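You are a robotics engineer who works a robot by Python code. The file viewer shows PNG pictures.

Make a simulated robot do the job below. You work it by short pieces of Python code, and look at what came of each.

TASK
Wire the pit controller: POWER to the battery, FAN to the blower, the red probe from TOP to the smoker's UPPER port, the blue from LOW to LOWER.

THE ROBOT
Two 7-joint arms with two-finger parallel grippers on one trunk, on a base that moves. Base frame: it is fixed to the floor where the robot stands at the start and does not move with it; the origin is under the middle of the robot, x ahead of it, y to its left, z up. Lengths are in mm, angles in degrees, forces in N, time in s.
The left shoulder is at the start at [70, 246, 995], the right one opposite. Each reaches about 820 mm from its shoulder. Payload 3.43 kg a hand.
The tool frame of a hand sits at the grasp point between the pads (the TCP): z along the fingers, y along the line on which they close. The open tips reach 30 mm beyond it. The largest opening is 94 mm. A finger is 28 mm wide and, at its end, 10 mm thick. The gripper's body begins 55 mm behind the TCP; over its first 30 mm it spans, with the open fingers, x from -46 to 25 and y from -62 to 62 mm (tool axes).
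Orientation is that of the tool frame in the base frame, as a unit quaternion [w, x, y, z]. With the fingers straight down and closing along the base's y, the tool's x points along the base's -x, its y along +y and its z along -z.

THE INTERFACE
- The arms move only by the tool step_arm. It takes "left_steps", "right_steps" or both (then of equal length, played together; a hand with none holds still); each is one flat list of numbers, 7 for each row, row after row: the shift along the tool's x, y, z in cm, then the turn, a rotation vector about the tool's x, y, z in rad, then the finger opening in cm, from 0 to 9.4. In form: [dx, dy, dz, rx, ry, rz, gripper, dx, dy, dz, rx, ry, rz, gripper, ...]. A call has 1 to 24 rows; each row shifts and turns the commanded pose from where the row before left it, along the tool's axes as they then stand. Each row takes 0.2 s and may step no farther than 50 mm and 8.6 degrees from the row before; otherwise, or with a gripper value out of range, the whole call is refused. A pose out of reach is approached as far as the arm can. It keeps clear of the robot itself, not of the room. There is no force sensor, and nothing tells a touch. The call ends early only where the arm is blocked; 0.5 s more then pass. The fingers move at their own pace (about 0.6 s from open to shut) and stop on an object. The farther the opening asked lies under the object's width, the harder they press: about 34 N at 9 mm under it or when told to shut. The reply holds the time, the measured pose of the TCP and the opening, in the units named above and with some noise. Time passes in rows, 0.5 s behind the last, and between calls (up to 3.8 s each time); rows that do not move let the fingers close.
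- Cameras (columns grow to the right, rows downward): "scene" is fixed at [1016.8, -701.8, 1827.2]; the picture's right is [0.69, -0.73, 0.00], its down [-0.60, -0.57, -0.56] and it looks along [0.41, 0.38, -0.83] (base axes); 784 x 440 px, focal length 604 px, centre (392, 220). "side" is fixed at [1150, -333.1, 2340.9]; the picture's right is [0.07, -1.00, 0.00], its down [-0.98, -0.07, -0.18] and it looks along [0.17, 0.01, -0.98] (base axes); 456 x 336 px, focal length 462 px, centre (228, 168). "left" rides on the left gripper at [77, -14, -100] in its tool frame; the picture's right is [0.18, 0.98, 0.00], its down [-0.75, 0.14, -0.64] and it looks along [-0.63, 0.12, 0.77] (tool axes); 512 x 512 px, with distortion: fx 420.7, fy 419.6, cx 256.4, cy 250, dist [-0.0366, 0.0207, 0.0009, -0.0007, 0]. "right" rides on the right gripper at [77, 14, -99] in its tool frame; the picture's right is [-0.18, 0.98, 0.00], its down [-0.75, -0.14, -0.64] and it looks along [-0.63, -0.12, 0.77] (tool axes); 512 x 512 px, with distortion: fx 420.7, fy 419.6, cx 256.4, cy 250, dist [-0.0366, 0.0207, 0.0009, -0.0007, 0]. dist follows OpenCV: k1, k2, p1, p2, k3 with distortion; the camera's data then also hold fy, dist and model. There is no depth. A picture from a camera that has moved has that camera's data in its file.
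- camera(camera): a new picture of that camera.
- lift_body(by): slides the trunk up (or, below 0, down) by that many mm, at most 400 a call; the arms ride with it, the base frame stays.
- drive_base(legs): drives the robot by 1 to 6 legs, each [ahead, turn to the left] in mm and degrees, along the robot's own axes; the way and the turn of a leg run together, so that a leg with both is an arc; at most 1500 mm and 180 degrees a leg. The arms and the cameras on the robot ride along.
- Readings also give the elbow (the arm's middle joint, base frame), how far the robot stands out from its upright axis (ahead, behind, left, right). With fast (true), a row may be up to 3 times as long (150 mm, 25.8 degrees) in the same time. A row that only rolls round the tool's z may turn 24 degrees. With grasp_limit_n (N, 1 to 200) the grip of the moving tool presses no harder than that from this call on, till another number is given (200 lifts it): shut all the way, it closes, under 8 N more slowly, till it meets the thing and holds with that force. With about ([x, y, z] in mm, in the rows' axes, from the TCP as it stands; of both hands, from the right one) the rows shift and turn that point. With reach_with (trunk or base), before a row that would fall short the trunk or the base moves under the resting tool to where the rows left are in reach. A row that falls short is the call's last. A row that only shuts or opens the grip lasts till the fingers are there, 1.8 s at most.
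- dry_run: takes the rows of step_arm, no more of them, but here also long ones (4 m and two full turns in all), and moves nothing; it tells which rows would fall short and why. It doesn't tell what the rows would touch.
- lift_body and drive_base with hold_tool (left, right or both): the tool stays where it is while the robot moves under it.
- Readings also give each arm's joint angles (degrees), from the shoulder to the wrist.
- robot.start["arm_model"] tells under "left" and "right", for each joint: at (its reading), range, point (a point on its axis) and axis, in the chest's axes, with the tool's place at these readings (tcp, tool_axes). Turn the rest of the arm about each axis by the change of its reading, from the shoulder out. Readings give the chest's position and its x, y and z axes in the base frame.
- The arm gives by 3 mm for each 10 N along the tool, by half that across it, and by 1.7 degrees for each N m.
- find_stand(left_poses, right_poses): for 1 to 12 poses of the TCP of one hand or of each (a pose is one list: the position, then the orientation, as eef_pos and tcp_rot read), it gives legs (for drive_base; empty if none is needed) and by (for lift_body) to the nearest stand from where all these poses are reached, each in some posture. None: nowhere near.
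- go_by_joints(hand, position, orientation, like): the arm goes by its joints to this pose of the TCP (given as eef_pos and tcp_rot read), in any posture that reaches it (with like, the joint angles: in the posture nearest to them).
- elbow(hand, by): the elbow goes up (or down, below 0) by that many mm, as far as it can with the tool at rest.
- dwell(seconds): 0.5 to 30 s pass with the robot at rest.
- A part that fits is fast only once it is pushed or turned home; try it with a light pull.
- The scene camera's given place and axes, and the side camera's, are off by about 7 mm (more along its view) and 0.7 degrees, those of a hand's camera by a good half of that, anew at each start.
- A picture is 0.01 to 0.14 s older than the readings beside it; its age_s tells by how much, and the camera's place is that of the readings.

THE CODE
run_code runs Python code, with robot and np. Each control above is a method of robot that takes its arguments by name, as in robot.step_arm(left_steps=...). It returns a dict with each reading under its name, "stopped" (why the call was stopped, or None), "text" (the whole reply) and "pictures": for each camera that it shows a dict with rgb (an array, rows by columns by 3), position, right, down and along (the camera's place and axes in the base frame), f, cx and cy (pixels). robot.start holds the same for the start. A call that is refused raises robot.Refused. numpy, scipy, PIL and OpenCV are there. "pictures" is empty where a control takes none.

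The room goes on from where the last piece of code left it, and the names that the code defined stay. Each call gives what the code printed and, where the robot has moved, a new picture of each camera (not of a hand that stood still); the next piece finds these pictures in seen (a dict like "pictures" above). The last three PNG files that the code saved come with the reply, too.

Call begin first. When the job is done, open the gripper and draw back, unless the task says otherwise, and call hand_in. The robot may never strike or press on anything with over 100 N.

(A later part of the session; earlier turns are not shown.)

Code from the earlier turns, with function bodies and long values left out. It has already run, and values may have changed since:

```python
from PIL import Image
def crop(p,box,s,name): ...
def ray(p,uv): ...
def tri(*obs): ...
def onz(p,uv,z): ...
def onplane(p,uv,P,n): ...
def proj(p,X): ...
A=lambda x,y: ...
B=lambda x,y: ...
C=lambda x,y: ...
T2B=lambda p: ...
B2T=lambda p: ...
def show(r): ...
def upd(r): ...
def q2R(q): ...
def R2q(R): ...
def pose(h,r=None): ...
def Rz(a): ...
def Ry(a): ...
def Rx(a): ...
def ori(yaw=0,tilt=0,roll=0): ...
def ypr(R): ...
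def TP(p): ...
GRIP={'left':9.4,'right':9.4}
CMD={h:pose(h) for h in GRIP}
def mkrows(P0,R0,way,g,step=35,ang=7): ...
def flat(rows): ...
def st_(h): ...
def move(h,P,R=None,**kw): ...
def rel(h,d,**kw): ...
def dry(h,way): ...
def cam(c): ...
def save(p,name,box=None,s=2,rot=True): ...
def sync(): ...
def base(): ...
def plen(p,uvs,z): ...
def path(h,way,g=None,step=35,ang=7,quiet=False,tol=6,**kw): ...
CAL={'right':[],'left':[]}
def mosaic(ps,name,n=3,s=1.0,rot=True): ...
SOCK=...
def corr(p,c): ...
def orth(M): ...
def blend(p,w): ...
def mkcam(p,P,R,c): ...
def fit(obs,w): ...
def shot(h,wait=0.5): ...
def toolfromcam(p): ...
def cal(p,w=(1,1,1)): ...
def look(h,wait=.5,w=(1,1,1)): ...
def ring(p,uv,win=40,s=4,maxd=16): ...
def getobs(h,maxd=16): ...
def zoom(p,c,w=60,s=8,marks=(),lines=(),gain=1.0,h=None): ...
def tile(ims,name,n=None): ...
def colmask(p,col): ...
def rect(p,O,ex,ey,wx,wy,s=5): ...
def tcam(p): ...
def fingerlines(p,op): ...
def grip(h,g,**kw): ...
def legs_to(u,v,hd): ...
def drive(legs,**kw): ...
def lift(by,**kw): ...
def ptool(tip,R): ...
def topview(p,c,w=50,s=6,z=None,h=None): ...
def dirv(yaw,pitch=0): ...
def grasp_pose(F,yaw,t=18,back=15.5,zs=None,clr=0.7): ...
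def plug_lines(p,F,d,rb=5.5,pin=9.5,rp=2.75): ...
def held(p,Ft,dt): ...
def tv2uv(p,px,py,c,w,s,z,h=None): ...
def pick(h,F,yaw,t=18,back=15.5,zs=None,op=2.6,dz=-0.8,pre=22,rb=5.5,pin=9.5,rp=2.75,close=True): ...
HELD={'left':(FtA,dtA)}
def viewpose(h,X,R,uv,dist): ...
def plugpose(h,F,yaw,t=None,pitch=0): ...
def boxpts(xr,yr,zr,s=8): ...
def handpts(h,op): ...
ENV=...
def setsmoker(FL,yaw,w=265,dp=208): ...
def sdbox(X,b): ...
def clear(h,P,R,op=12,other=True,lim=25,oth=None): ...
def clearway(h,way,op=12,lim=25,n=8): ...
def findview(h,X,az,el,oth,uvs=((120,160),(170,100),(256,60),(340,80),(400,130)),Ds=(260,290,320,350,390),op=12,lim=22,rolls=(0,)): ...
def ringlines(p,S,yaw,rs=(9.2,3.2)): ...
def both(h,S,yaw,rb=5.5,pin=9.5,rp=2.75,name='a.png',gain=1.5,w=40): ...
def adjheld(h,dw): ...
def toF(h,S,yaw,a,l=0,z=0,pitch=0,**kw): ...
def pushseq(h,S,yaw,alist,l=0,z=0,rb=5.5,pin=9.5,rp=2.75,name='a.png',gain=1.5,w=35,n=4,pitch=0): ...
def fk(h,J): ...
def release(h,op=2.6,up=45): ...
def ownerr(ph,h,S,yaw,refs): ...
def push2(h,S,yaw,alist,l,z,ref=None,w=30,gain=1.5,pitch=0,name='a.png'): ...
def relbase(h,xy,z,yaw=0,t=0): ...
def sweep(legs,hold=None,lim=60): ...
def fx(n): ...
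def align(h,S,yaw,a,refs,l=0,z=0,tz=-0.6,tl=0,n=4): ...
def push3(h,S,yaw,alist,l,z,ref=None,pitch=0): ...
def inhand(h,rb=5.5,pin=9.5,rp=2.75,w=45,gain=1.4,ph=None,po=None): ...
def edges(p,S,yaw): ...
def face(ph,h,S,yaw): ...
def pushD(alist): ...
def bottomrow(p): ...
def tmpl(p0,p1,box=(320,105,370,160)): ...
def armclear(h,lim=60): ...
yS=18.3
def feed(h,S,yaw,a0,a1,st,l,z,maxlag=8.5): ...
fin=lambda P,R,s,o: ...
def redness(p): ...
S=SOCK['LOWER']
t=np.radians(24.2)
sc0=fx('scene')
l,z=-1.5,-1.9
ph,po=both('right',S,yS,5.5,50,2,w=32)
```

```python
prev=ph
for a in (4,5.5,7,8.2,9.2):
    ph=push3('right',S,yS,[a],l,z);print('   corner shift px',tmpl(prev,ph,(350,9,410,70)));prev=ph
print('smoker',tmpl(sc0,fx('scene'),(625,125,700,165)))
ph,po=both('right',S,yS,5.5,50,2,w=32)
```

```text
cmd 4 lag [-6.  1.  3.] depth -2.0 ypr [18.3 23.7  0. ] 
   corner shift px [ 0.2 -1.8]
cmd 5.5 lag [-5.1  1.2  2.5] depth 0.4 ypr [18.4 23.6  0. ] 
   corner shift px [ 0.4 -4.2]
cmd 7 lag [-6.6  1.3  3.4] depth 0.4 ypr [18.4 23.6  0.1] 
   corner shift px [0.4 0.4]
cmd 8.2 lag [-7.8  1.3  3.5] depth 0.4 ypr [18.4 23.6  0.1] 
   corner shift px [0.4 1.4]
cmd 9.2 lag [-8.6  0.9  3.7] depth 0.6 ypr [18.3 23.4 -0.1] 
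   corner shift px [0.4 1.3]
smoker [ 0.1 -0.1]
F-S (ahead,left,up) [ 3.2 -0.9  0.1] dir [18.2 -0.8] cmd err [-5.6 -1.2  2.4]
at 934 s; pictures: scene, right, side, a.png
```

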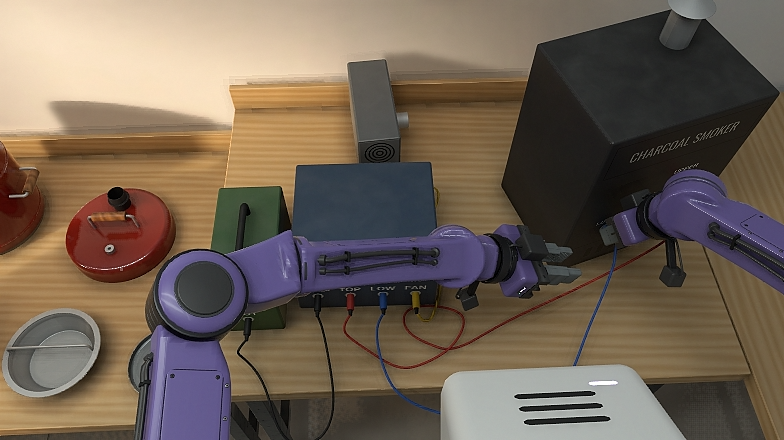

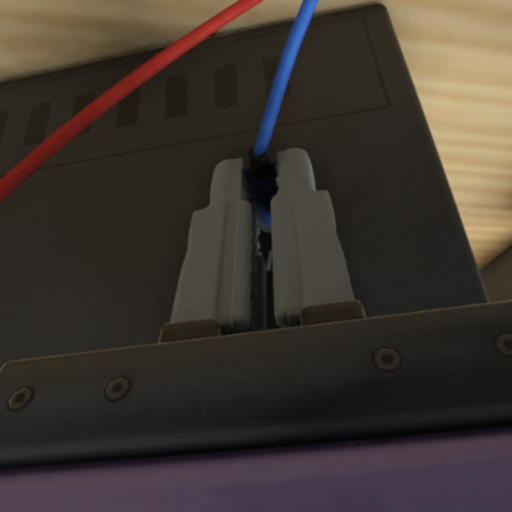

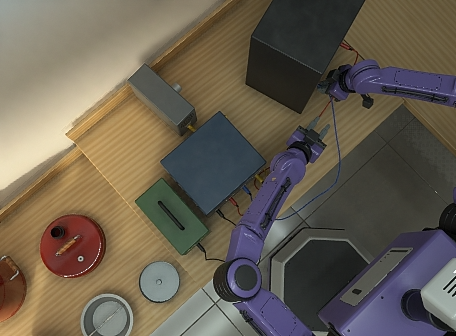

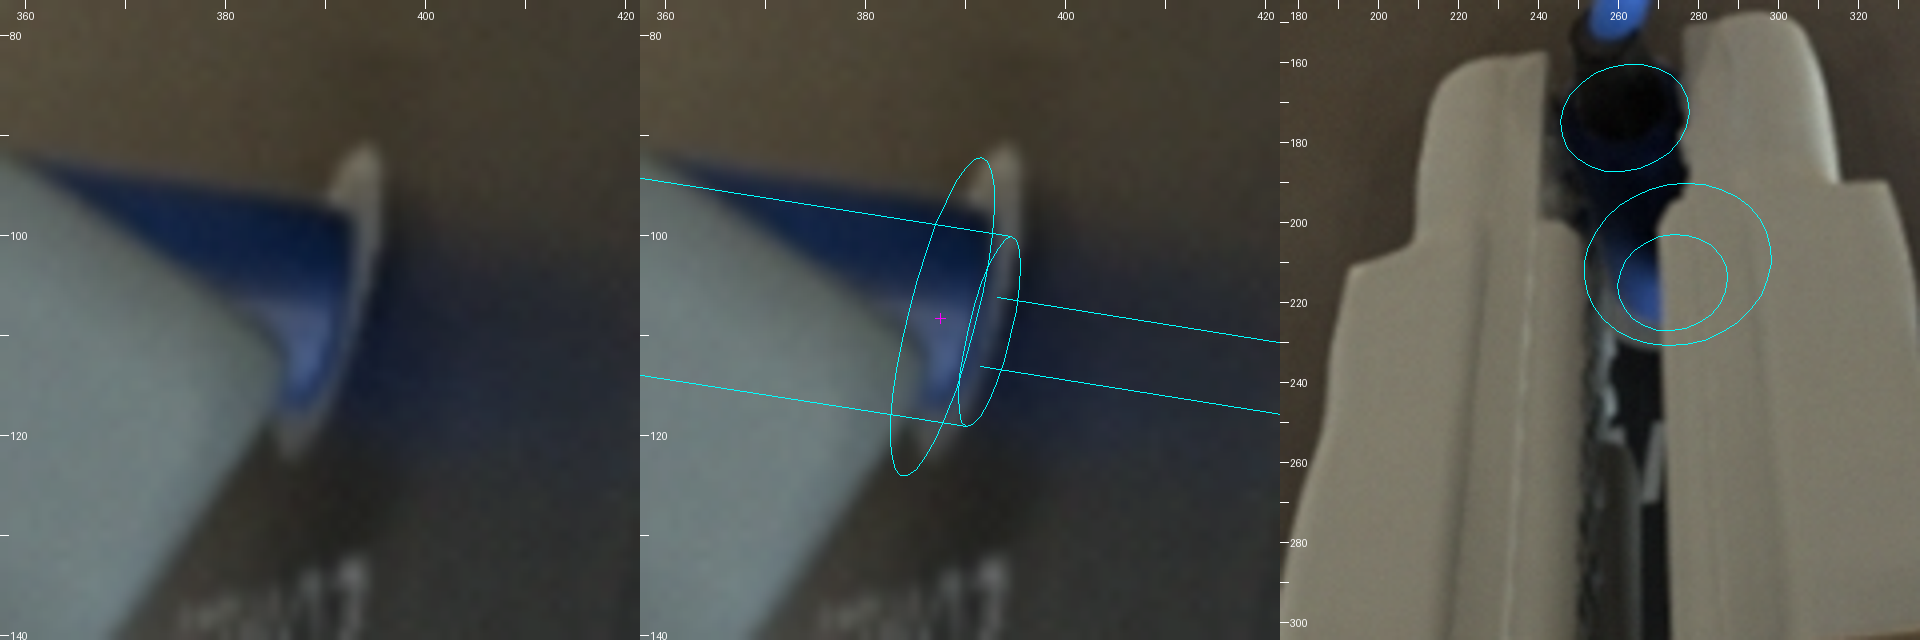

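```python
ph=push3('right',S,yS,[4.5,1,-1.8],l,z)
po1=look('left',0)
ph=push3('right',S,yS,[1.2],l,z)
release('right',2.2,45)
rel('right',-dirv(yS)*35+[0,0,25]+dirv(yS+90)*5,step=15,quiet=True)
pr=look('right');pl=look('left')
tile([zoom(po1,proj(po1,S-dirv(yS)*15),40,8,gain=1.6),zoom(pl,proj(pl,S-dirv(yS)*15),40,8,gain=1.6),zoom(pr,proj(pr,S-dirv(yS)*15),80,4,gain=1.6)],'a.png')
ENV['plugLOWER']=(S-dirv(yS)*22,[22,6,6],yS)
```

```text
cmd 4.5 lag [-4.   1.1  3.7] depth 0.5 ypr [18.3 23.7 -0.1] 
cmd 1 lag [-0.8  1.4  3.4] depth 0.2 ypr [18.3 24.   0. ] 
cmd -1.8 lag [2.4 1.2 2.9] depth 0.6 ypr [18.3 24.2 -0. ] 
cmd 1.2 lag [-0.9  1.   3.5] depth 0.3 ypr [18.4 24.1  0.1] 
right opening 22.3 None
at 943 s; pictures: scene, right, side, a.png
```

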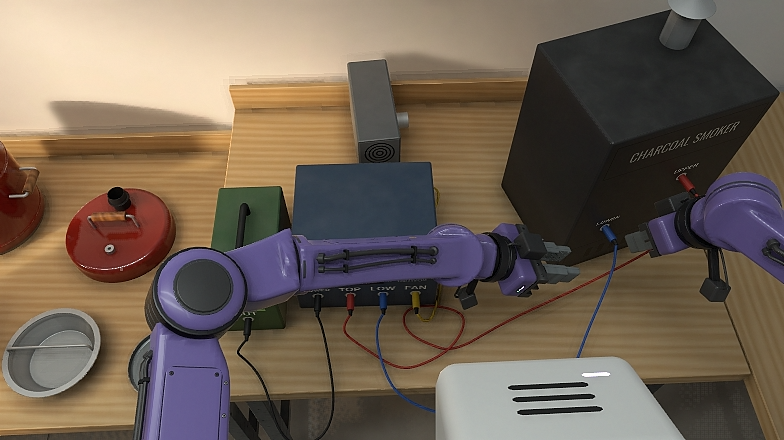

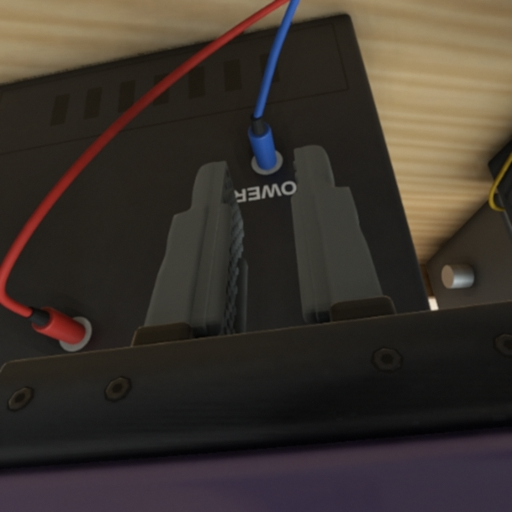

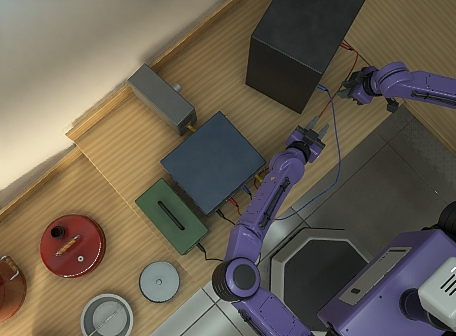

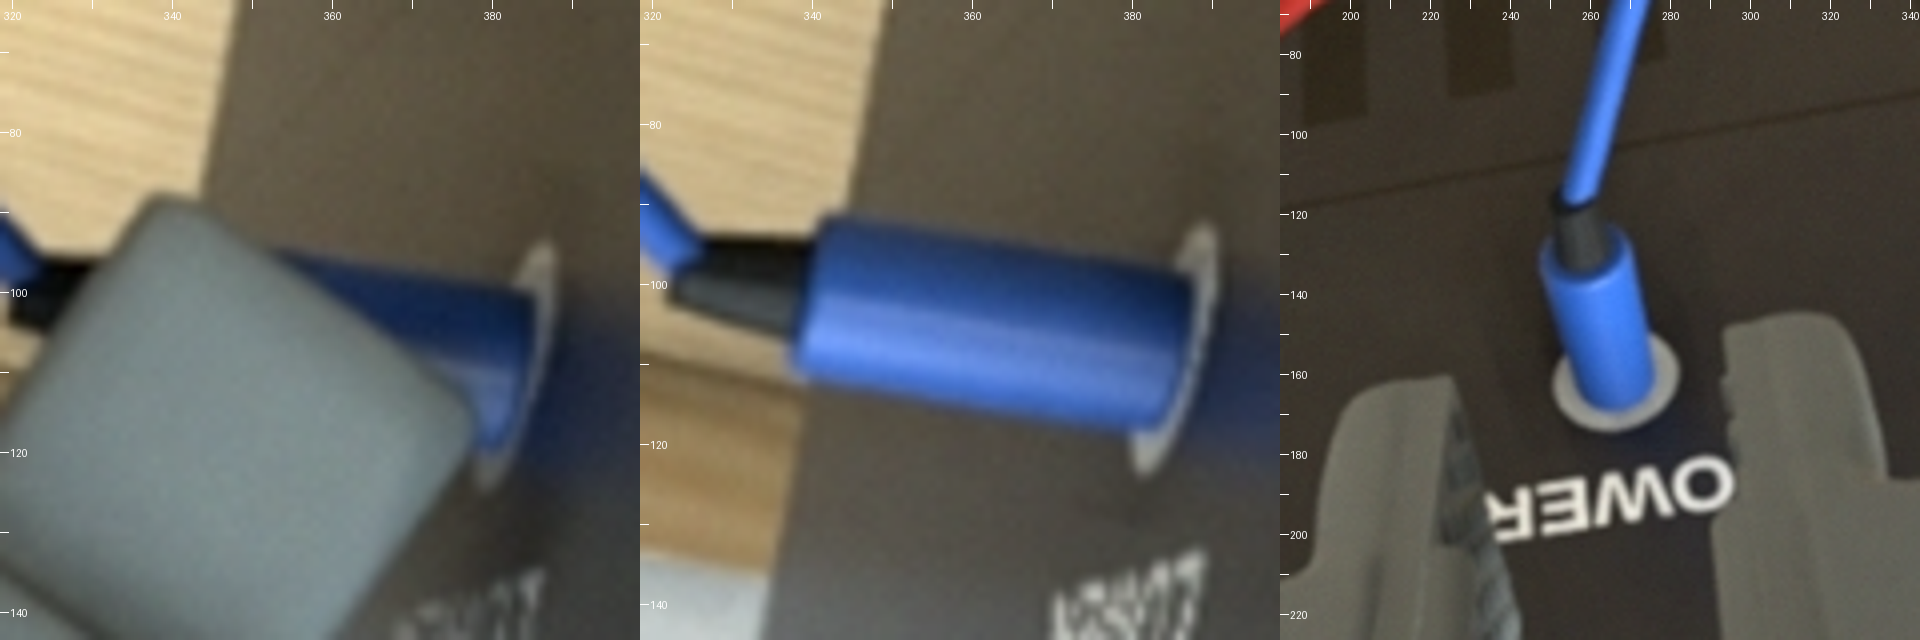

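```python
way=[(np.array([590,-1660,1130.]),ori(15,22)),(np.array([520,-1700,1200.]),ori(0,15))]
print(clearway('right',way,op=26,lim=30));path('right',way,step=25,quiet=True);grip('right',7.0)
way=[(np.array([643,-1560,1145.]),ori(-69.8,62))]
print(clearway('left',way,op=26,lim=30));path('left',way,step=25,quiet=True);armclear('left')
pU=look('left')
XB=np.array([925,-1233,912.])
for az,el in((-75,-60),(-60,-65),(-90,-50),(-45,-70)):
    r=findview('left',XB,az,el,CMD['left'] and CMD['right'],uvs=((256,70),(350,100),(160,90)),Ds=(280,320,360,400),op=26,lim=35)
    print(az,el,r[:2])
    if r: dry('left',[(np.array([620,-1300,1180.]),ori(-70,35)),(r[0][2],ori(*r[0][3]))])
```

```text
{}
right opening 69.6 None
{}
left elbow [  451.  -1122.7  1356.1] {}
-75 -60 [(280, (256, 70), array([  916. , -1188.1,  1081.3]), (np.float64(-81.8), np.float64(13.8), 0)), (280, (350, 100), array([  875.6, -1184. ,  1072.9]), (np.float64(-108.0), np.float64(8.4), 0))]
left hand would fall short: row 2 (row 2: the arm is stretched; short by 89.0 mm and 6.0 degrees; no clear posture reaches the last pose from here; it does with the base 200.0 mm ahead and 0.0 to the left; with reach_with the robot looks for a place from which the rows are in reach)
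-60 -65 [(280, (256, 70), array([  911.2, -1205.5,  1084.6]), (np.float64(-68.1), np.float64(8.7), 0)), (280, (350, 100), array([  866.2, -1208.5,  1075.4]), (np.float64(-100.1), np.float64(2.2), 0))]
left hand would fall short: row 2 (row 2: the arm is stretched; short by 85.0 mm and 7.0 degrees; no clear posture reaches the last pose from here; it does with the base 200.0 mm ahead and 0.0 to the left; with reach_with the robot looks for a place from which the rows are in reach)
-90 -50 [(280, (256, 70), array([  929.3, -1158.5,  1070.7]), (np.float64(-95.3), np.float64(23.8), 0)), (280, (160, 90), array([  960.5, -1146.8,  1061.7]), (np.float64(-77.4), np.float64(18.8), 0))]
left hand would fall short: row 2 (row 2: the arm is stretched; short by 109.0 mm and 9.0 degrees; no clear posture reaches the last pose from here; it does with the base 200.0 mm ahead and 0.0 to the left; with reach_with the robot looks for a place from which the rows are in reach)
-45 -70 [(280, (256, 70), array([  914.1, -1221.9,  1086.7]), (np.float64(-55.0), np.float64(3.7), 0)), (280, (350, 100), array([  862.5, -1231.4,  1075.8]), (np.float64(-97.8), np.float64(-5.0), 0))]
left hand would fall short: row 2 (row 2: the arm is stretched; short by 93.0 mm and 10.0 degrees; no clear posture reaches the last pose from here; it does with the base 200.0 mm ahead and 0.0 to the left; with reach_with the robot looks for a place from which the rows are in reach)
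at 949 s; pictures: scene, right, left, side
```

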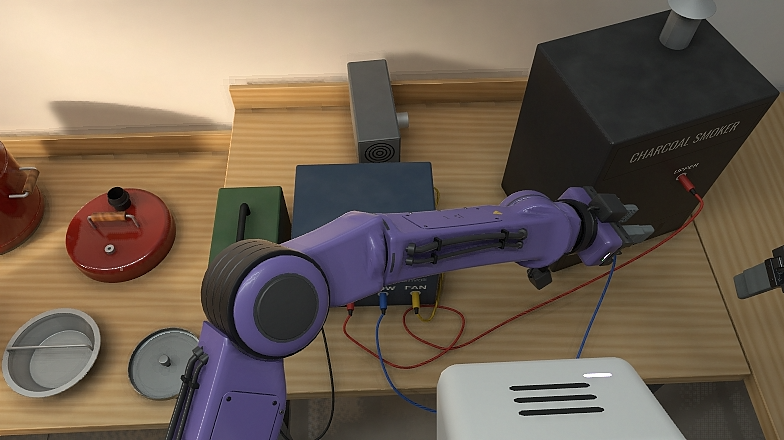

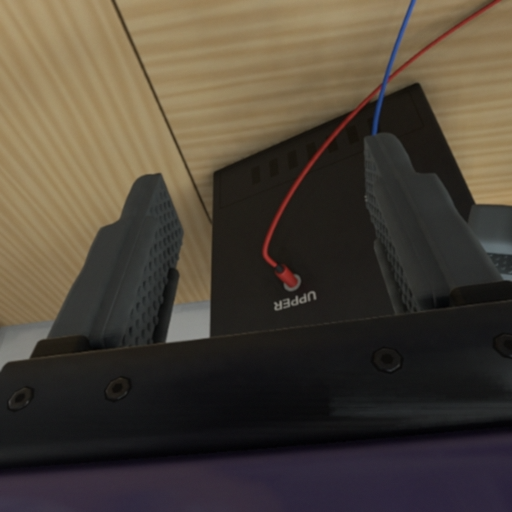

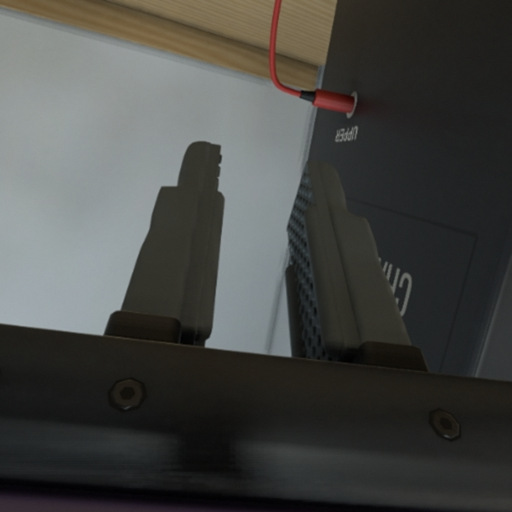

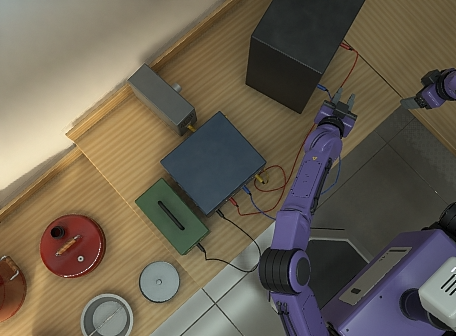

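```python
sh=np.array([212,-1042,1208.]);cands=[]
for az,el in((-62,-51),(-55,-55),(-65,-45),(-50,-60),(-70,-50)):
    for D in(280,320,360):
        for r in findview('left',XB,az,el,CMD['right'],uvs=((256,70),(350,100),(160,90),(420,140),(100,120)),Ds=(D,),op=26,lim=35,rolls=(-45,-30,30,45)):
            R=ori(*r[3]);Wr=r[2]-R[:,2]*190;cands.append((round(np.linalg.norm(Wr-sh)),az,el,r))
cands.sort(key=lambda c:c[0])
for c in cands[:8]: print(c)
```

```text
(439, -50, -60, (360, (256, 70), array([  774.2, -1122.5,  1083.2]), (np.float64(-140.0), np.float64(-16.0), 45)))
(456, -55, -55, (360, (256, 70), array([  784.4, -1109.8,  1083.2]), (np.float64(-145.0), np.float64(-16.0), 45)))
(479, -50, -60, (360, (160, 90), array([  816.4, -1159.2,  1129.9]), (np.float64(-140.0), np.float64(-20.5), 45)))
(483, -62, -51, (360, (256, 70), array([  800.5, -1093.6,  1083.2]), (np.float64(-152.0), np.float64(-16.0), 45)))
(489, -55, -55, (360, (160, 90), array([  823.2, -1150. ,  1129.9]), (np.float64(-145.0), np.float64(-20.5), 45)))
(495, -50, -60, (320, (160, 90), array([  831.8, -1177.6,  1097.9]), (np.float64(-140.0), np.float64(-20.5), 45)))
(496, -65, -45, (360, (256, 70), array([  807.9, -1087.2,  1083.2]), (np.float64(-155.0), np.float64(-16.0), 45)))
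(503, -55, -55, (320, (160, 90), array([  837. , -1169.7,  1097.9]), (np.float64(-145.0), np.float64(-20.5), 45)))
at 949 s; pictures: none, as the robot has not moved
```

```python
rs=np.random.RandomState(1);cands=[];q=tcam(CAL['left'][0]);XB=np.array([930,-1233,912.])
for i in range(60000):
    y,t,ro=rs.uniform(-100,10),rs.uniform(-5,45),rs.uniform(-45,45)
    R=ori(y,t,ro);Wr=np.array([rs.uniform(700,810),rs.uniform(-1250,-950),rs.uniform(1180,1340)])
    if np.linalg.norm(Wr-sh)>580: continue
    P=Wr+R[:,2]*190;C=P+R@q['position']
    if C[0]<882 and XB[2]+(C[2]-XB[2])*(XB[0]-884)/(XB[0]-C[0])<1025: continue
    Xt=R.T@(XB-P)
    if (Xt-q['position'])@q['along']<50: continue
    uv=proj(q,Xt)
    if not(50<uv[0]<460 and 30<uv[1]<120): continue
    if clear('left',P,R,26,other=False,lim=40): continue
    cands.append((round(np.linalg.norm(C-XB)),P,np.round([y,t,ro],1),uv,C))
cands.sort(key=lambda c:c[0])
for c in cands[:8]: print(c)
```

```text
(302, array([  899.9, -1185.8,  1114.4]), array([-96.5,   7.6,  43.1]), array([65.5, 61.3]), array([  843. , -1093.9,  1165.3]))
(303, array([  884.3, -1187.8,  1111.5]), array([-96. ,   9.5,  40.9]), array([103.6,  43.5]), array([  830.9, -1094.1,  1162.8]))
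(306, array([  888.6, -1156. ,  1102. ]), array([-94.9,  19.1,  37.4]), array([130.8,  47.2]), array([  847.1, -1052.5,  1144.5]))
(310, array([  901.1, -1162.2,  1118.1]), array([-88.5,  15.5,  43.9]), array([50.1, 62.2]), array([  839.6, -1068.4,  1159.1]))
(316, array([  872.9, -1135.4,  1089.8]), array([-95.8,  19.8,  31.2]), array([197.3,  72.8]), array([  838.7, -1030.9,  1136.4]))
(329, array([  872.4, -1209.4,  1134.8]), array([-98. ,  -2. ,  37.6]), array([120.7,  56.1]), array([  813.1, -1130.6,  1202.2]))
(335, array([  895.9, -1101. ,  1109.8]), array([-91.8,  30.1,  44.3]), array([86.6, 59.4]), array([ 858.6, -989.7, 1131.4]))
(338, array([  874.6, -1179.9,  1139.9]), array([-93.6,   7.9,  36.2]), array([125.7,  46.3]), array([  820. , -1091. ,  1198.1]))
at 949 s; pictures: none, as the robot has not moved
```

```python
c=cands[2]
way=[(np.array([610,-1400,1170.]),ori(-70,45)),(np.array([680,-1180,1170.]),ori(-80,25,10)),(c[1],ori(*c[2]))]
cl=clearway('left',way,op=26,lim=35);print(cl)
rows=mkrows(*CMD['left'],way,GRIP['left'],400,90);tx=robot.dry_run(left_steps=flat(rows))['text'];print(tx)
if not cl and 'every row' in tx:
    path('left',way,step=28);armclear('left')
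    pB=look('left')
    tile([zoom(pU,proj(pU,SOCK['UPPER']),45,9,gain=1.6),zoom(pB,proj(pB,XB),58,7,gain=2.0)],'a.png')
```

```text
{}
every row is in reach
left P [  887.8 -1156.   1102.4] ypr [-94.9  19.3  37.6] err [-0.8 -0.   0.4] open 26.3 J [114.0, 19.0, 46.9, 57.0, -28.6, -41.9, -73.2] chest 1209.4 t 953.9 stopped None
left elbow [ 473.1 -969.  1301.6] {}
at 954 s; pictures: scene, left, side, a.png
```

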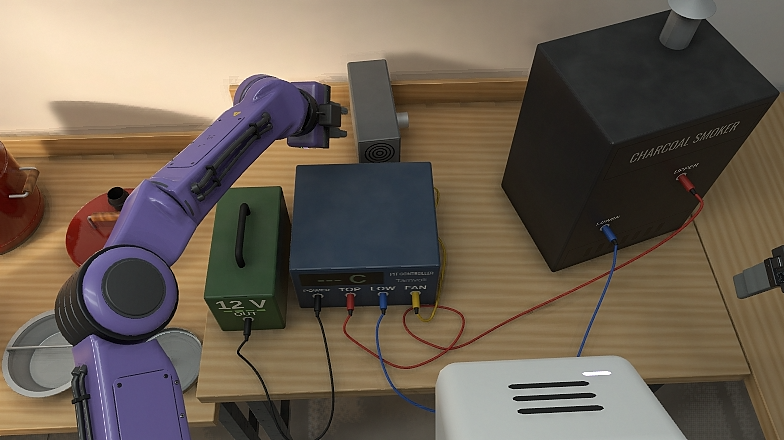

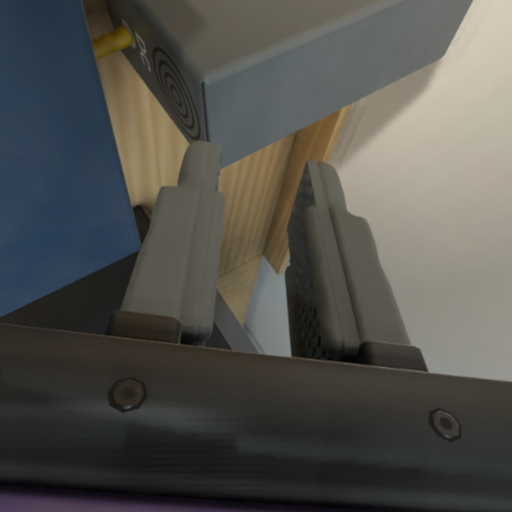

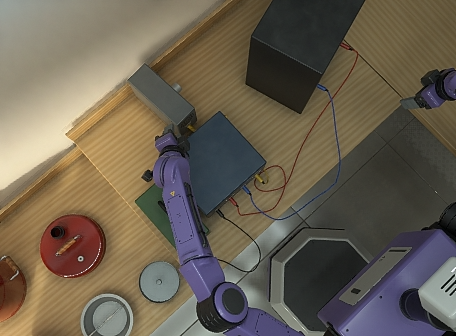

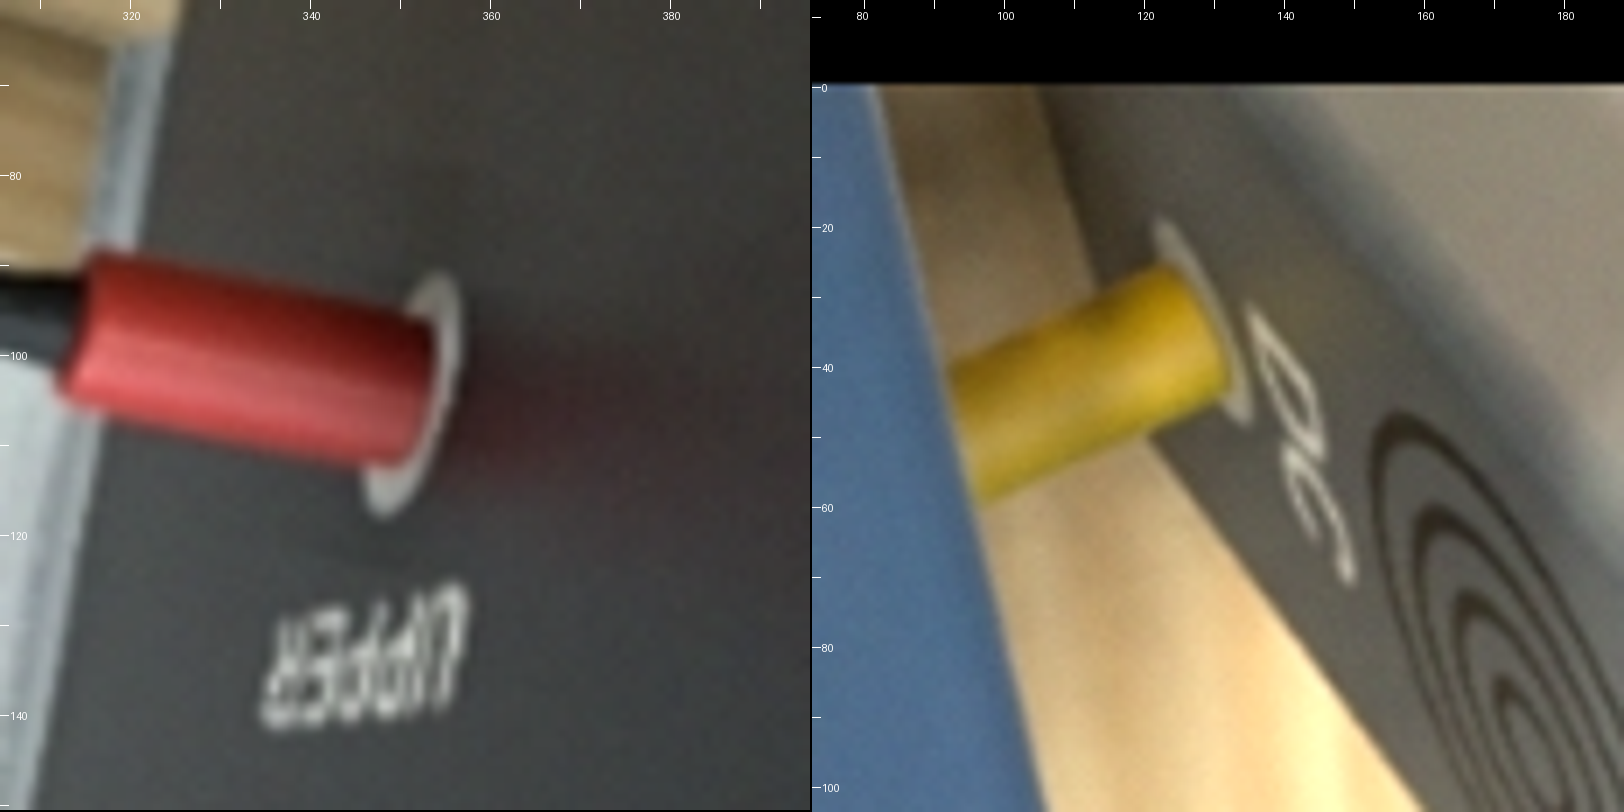

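```python
way=[(np.array([700,-1130,1160.]),ori(-85,20,10)),(np.array([575,-1070,1060.]),ori(-85,25))]
print(clearway('left',way,op=70,lim=30));dry('left',way);path('left',way,step=28,g=7.0,quiet=True);armclear('left')
pF=look('left')
way=[(np.array([560,-970,1060.]),ori(-80,15))]
print(clearway('left',way,op=70,lim=30));dry('left',way);path('left',way,step=28,quiet=True);armclear('left')
pO=look('left')
ims=[]
for k,p in(('OUT',pO),('POWER',pF),('TOP',pF),('LOW',pF),('FAN',pF)):
    uv=proj(p,SOCK[k]-[10,0,0]);print(k,uv);ims.append(zoom(p,uv,40,7,gain=1.8))
tile(ims,'a.png',3)
```

```text
{}
every row is in reach
left elbow [ 309.5 -812.1 1359.4] {}
{}
every row is in reach
left elbow [ 255.8 -766.8 1294.4] {}
OUT [345.9  98.9]
POWER [393.1  76. ]
TOP [350.  134.7]
LOW [318.4 177.6]
FAN [294.9 209.8]
at 960 s; pictures: scene, left, side, a.png
```

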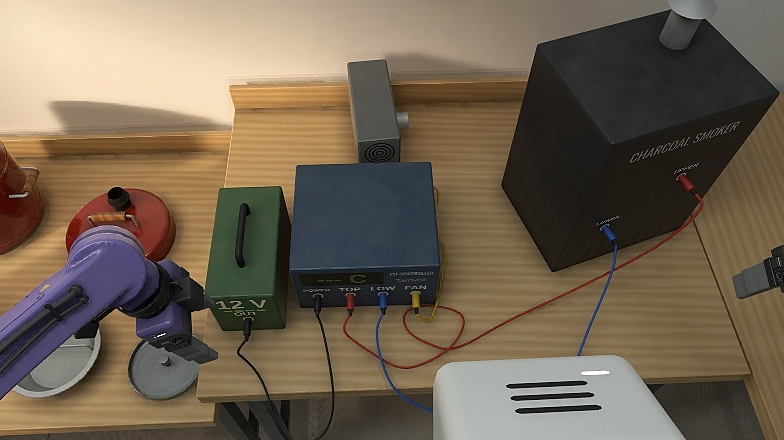

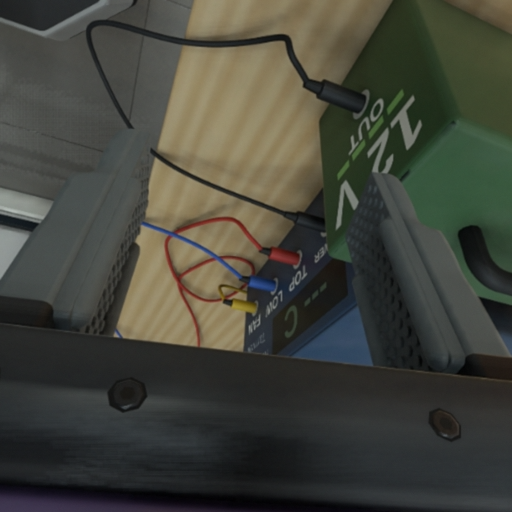

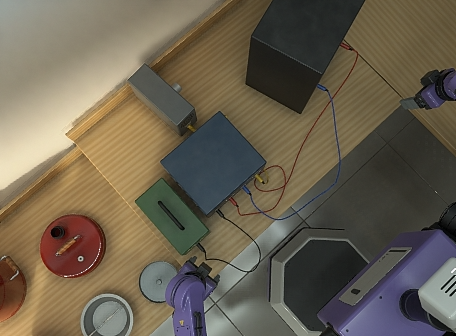

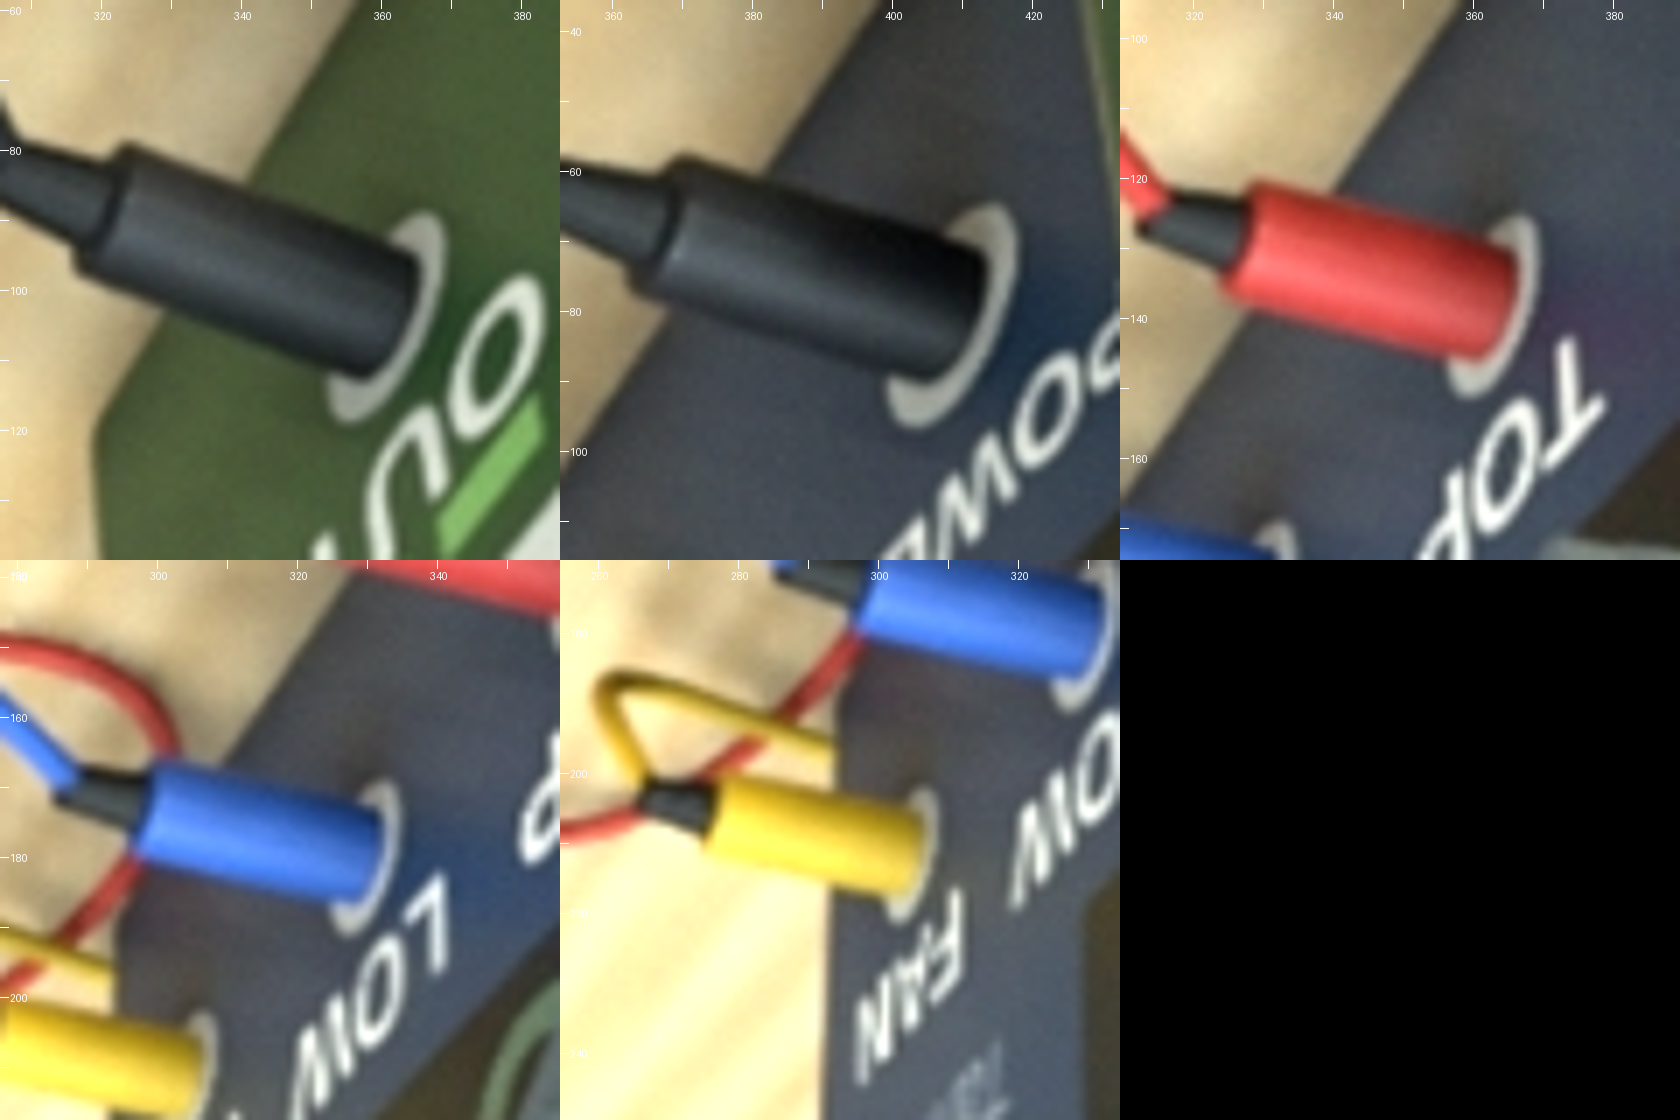

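```python
way=[(np.array([500,-1000,1200.]),ori(-40,10))]
print(clearway('left',way,op=90,lim=40));dry('left',way);path('left',way,step=28,g=9.0)
grip('right',9.0)
upd(robot.dwell(seconds=3))
s0=robot.start['pictures'];sc=fx('scene');sd=fx('side')
tile([Image.fromarray(s0['scene']['rgb']),Image.fromarray(sc['rgb'])],'a.png',1)
tile([Image.fromarray(s0['side']['rgb']).resize((912,672),Image.BICUBIC),Image.fromarray(sd['rgb']).resize((912,672),Image.BICUBIC)],'b.png',2)
for n,b in(('smoker',(625,125,700,165)),('controller',(385,155,445,200)),('battery',(215,180,290,230))): print(n,tmpl(s0['scene'],sc,b))
```

```text
{}
every row is in reach
left P [  498.8 -1001.7  1201.2] ypr [-40.2  10.2  -0.3] err [-1.2 -1.7  1.2] open 89.5 J [161.8, 81.0, 50.7, 129.2, -21.3, -121.8, 50.7] chest 1210.0 t 962.9 stopped None
right opening 89.8 None
smoker [ 0.1 -0.1]
controller [0.1 0.1]
battery [-0.2  0.1]
at 966 s; pictures: scene, right, left, side, a.png, b.png
```

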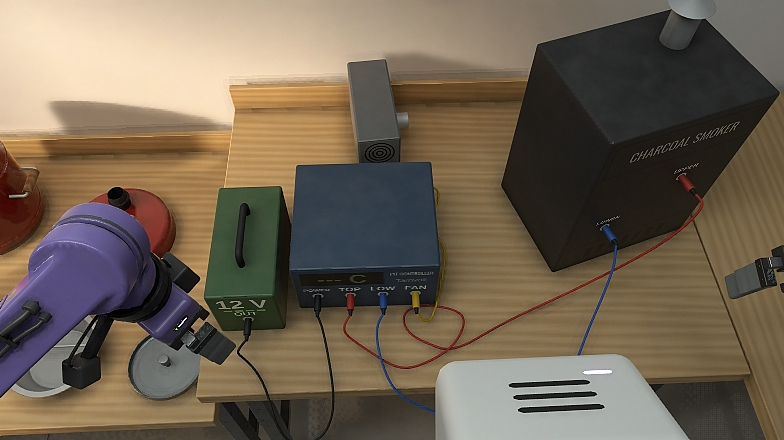

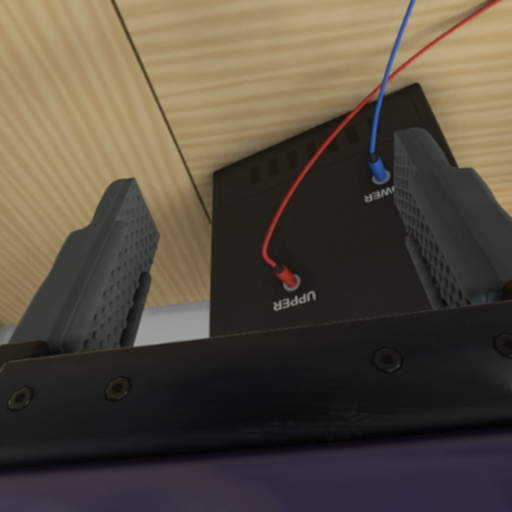

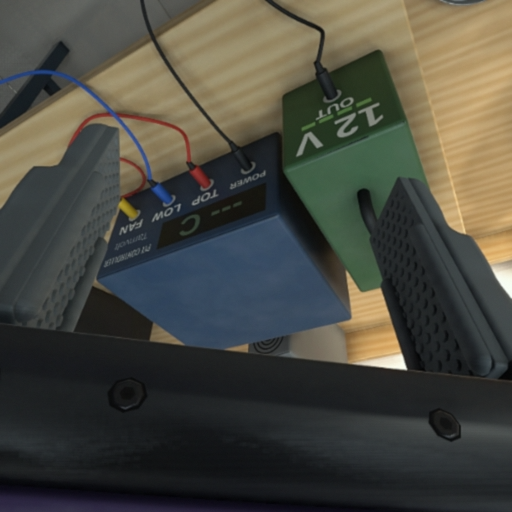

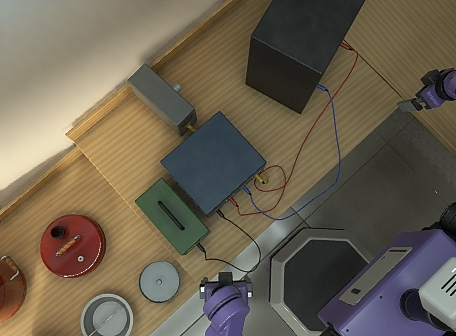

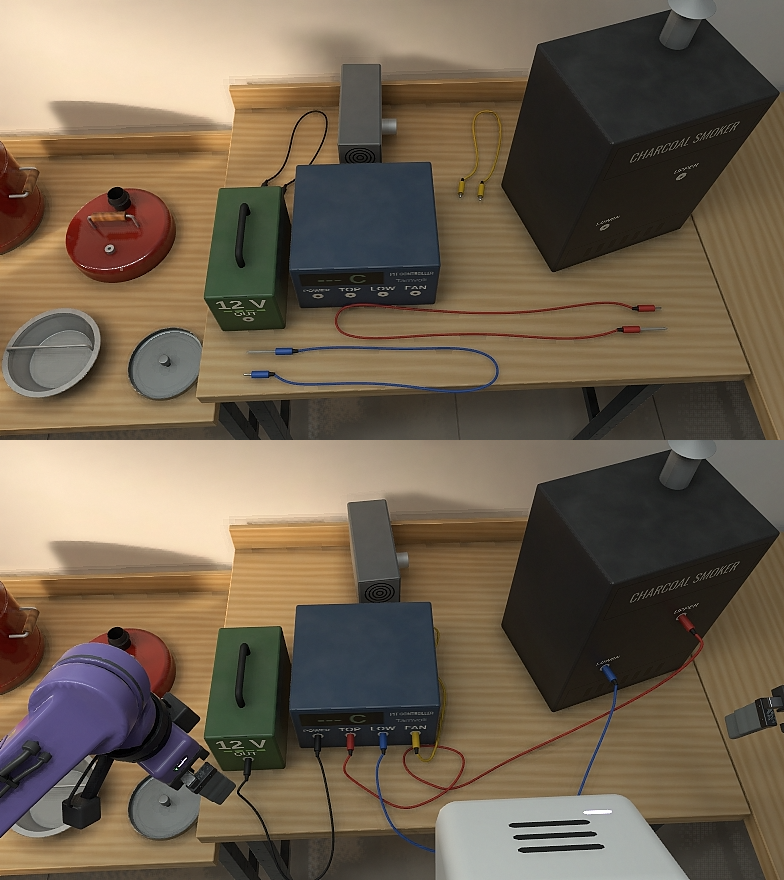

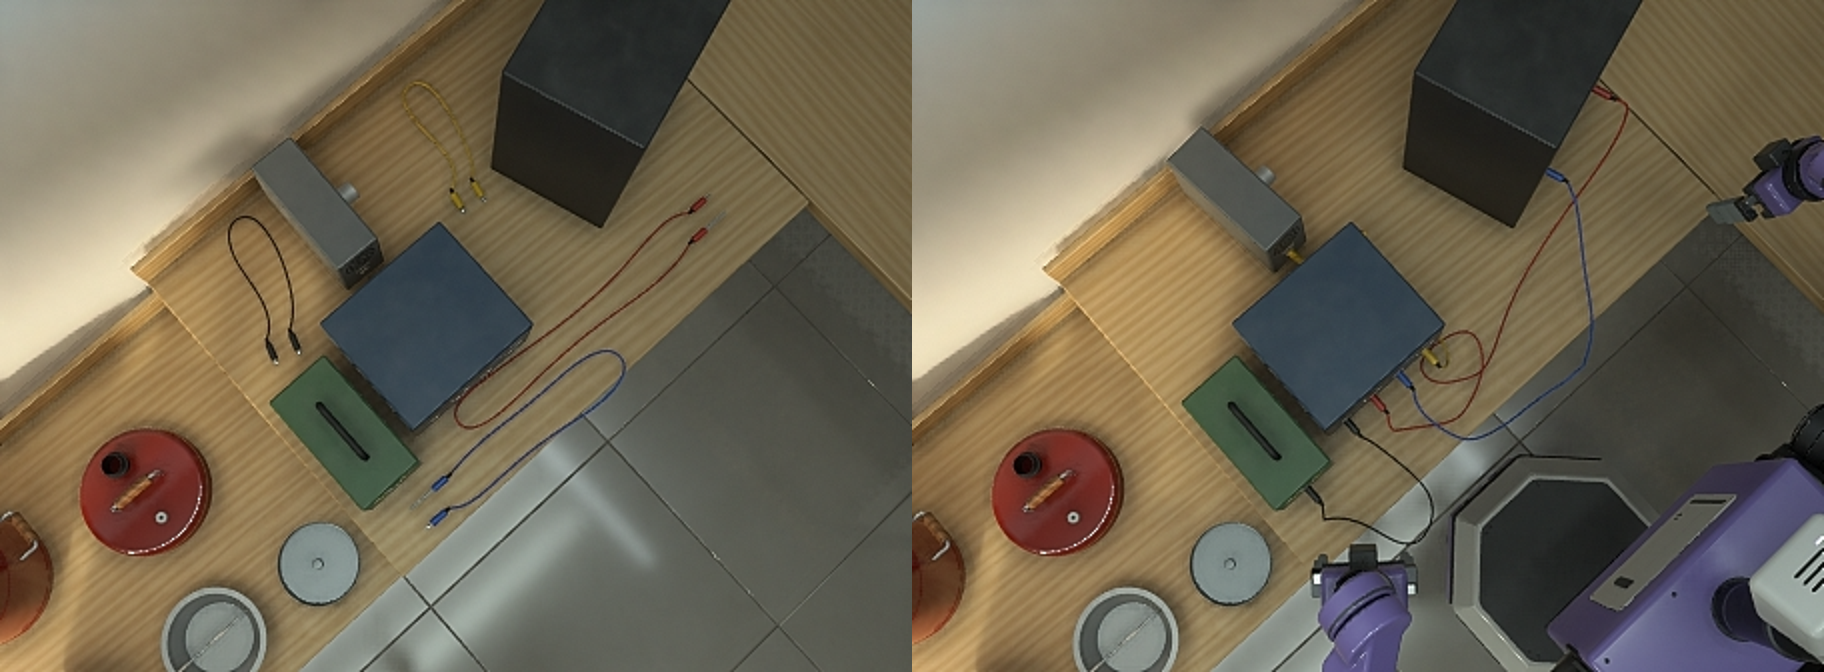

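Request:
hand_in()

```text
Handed in.
```

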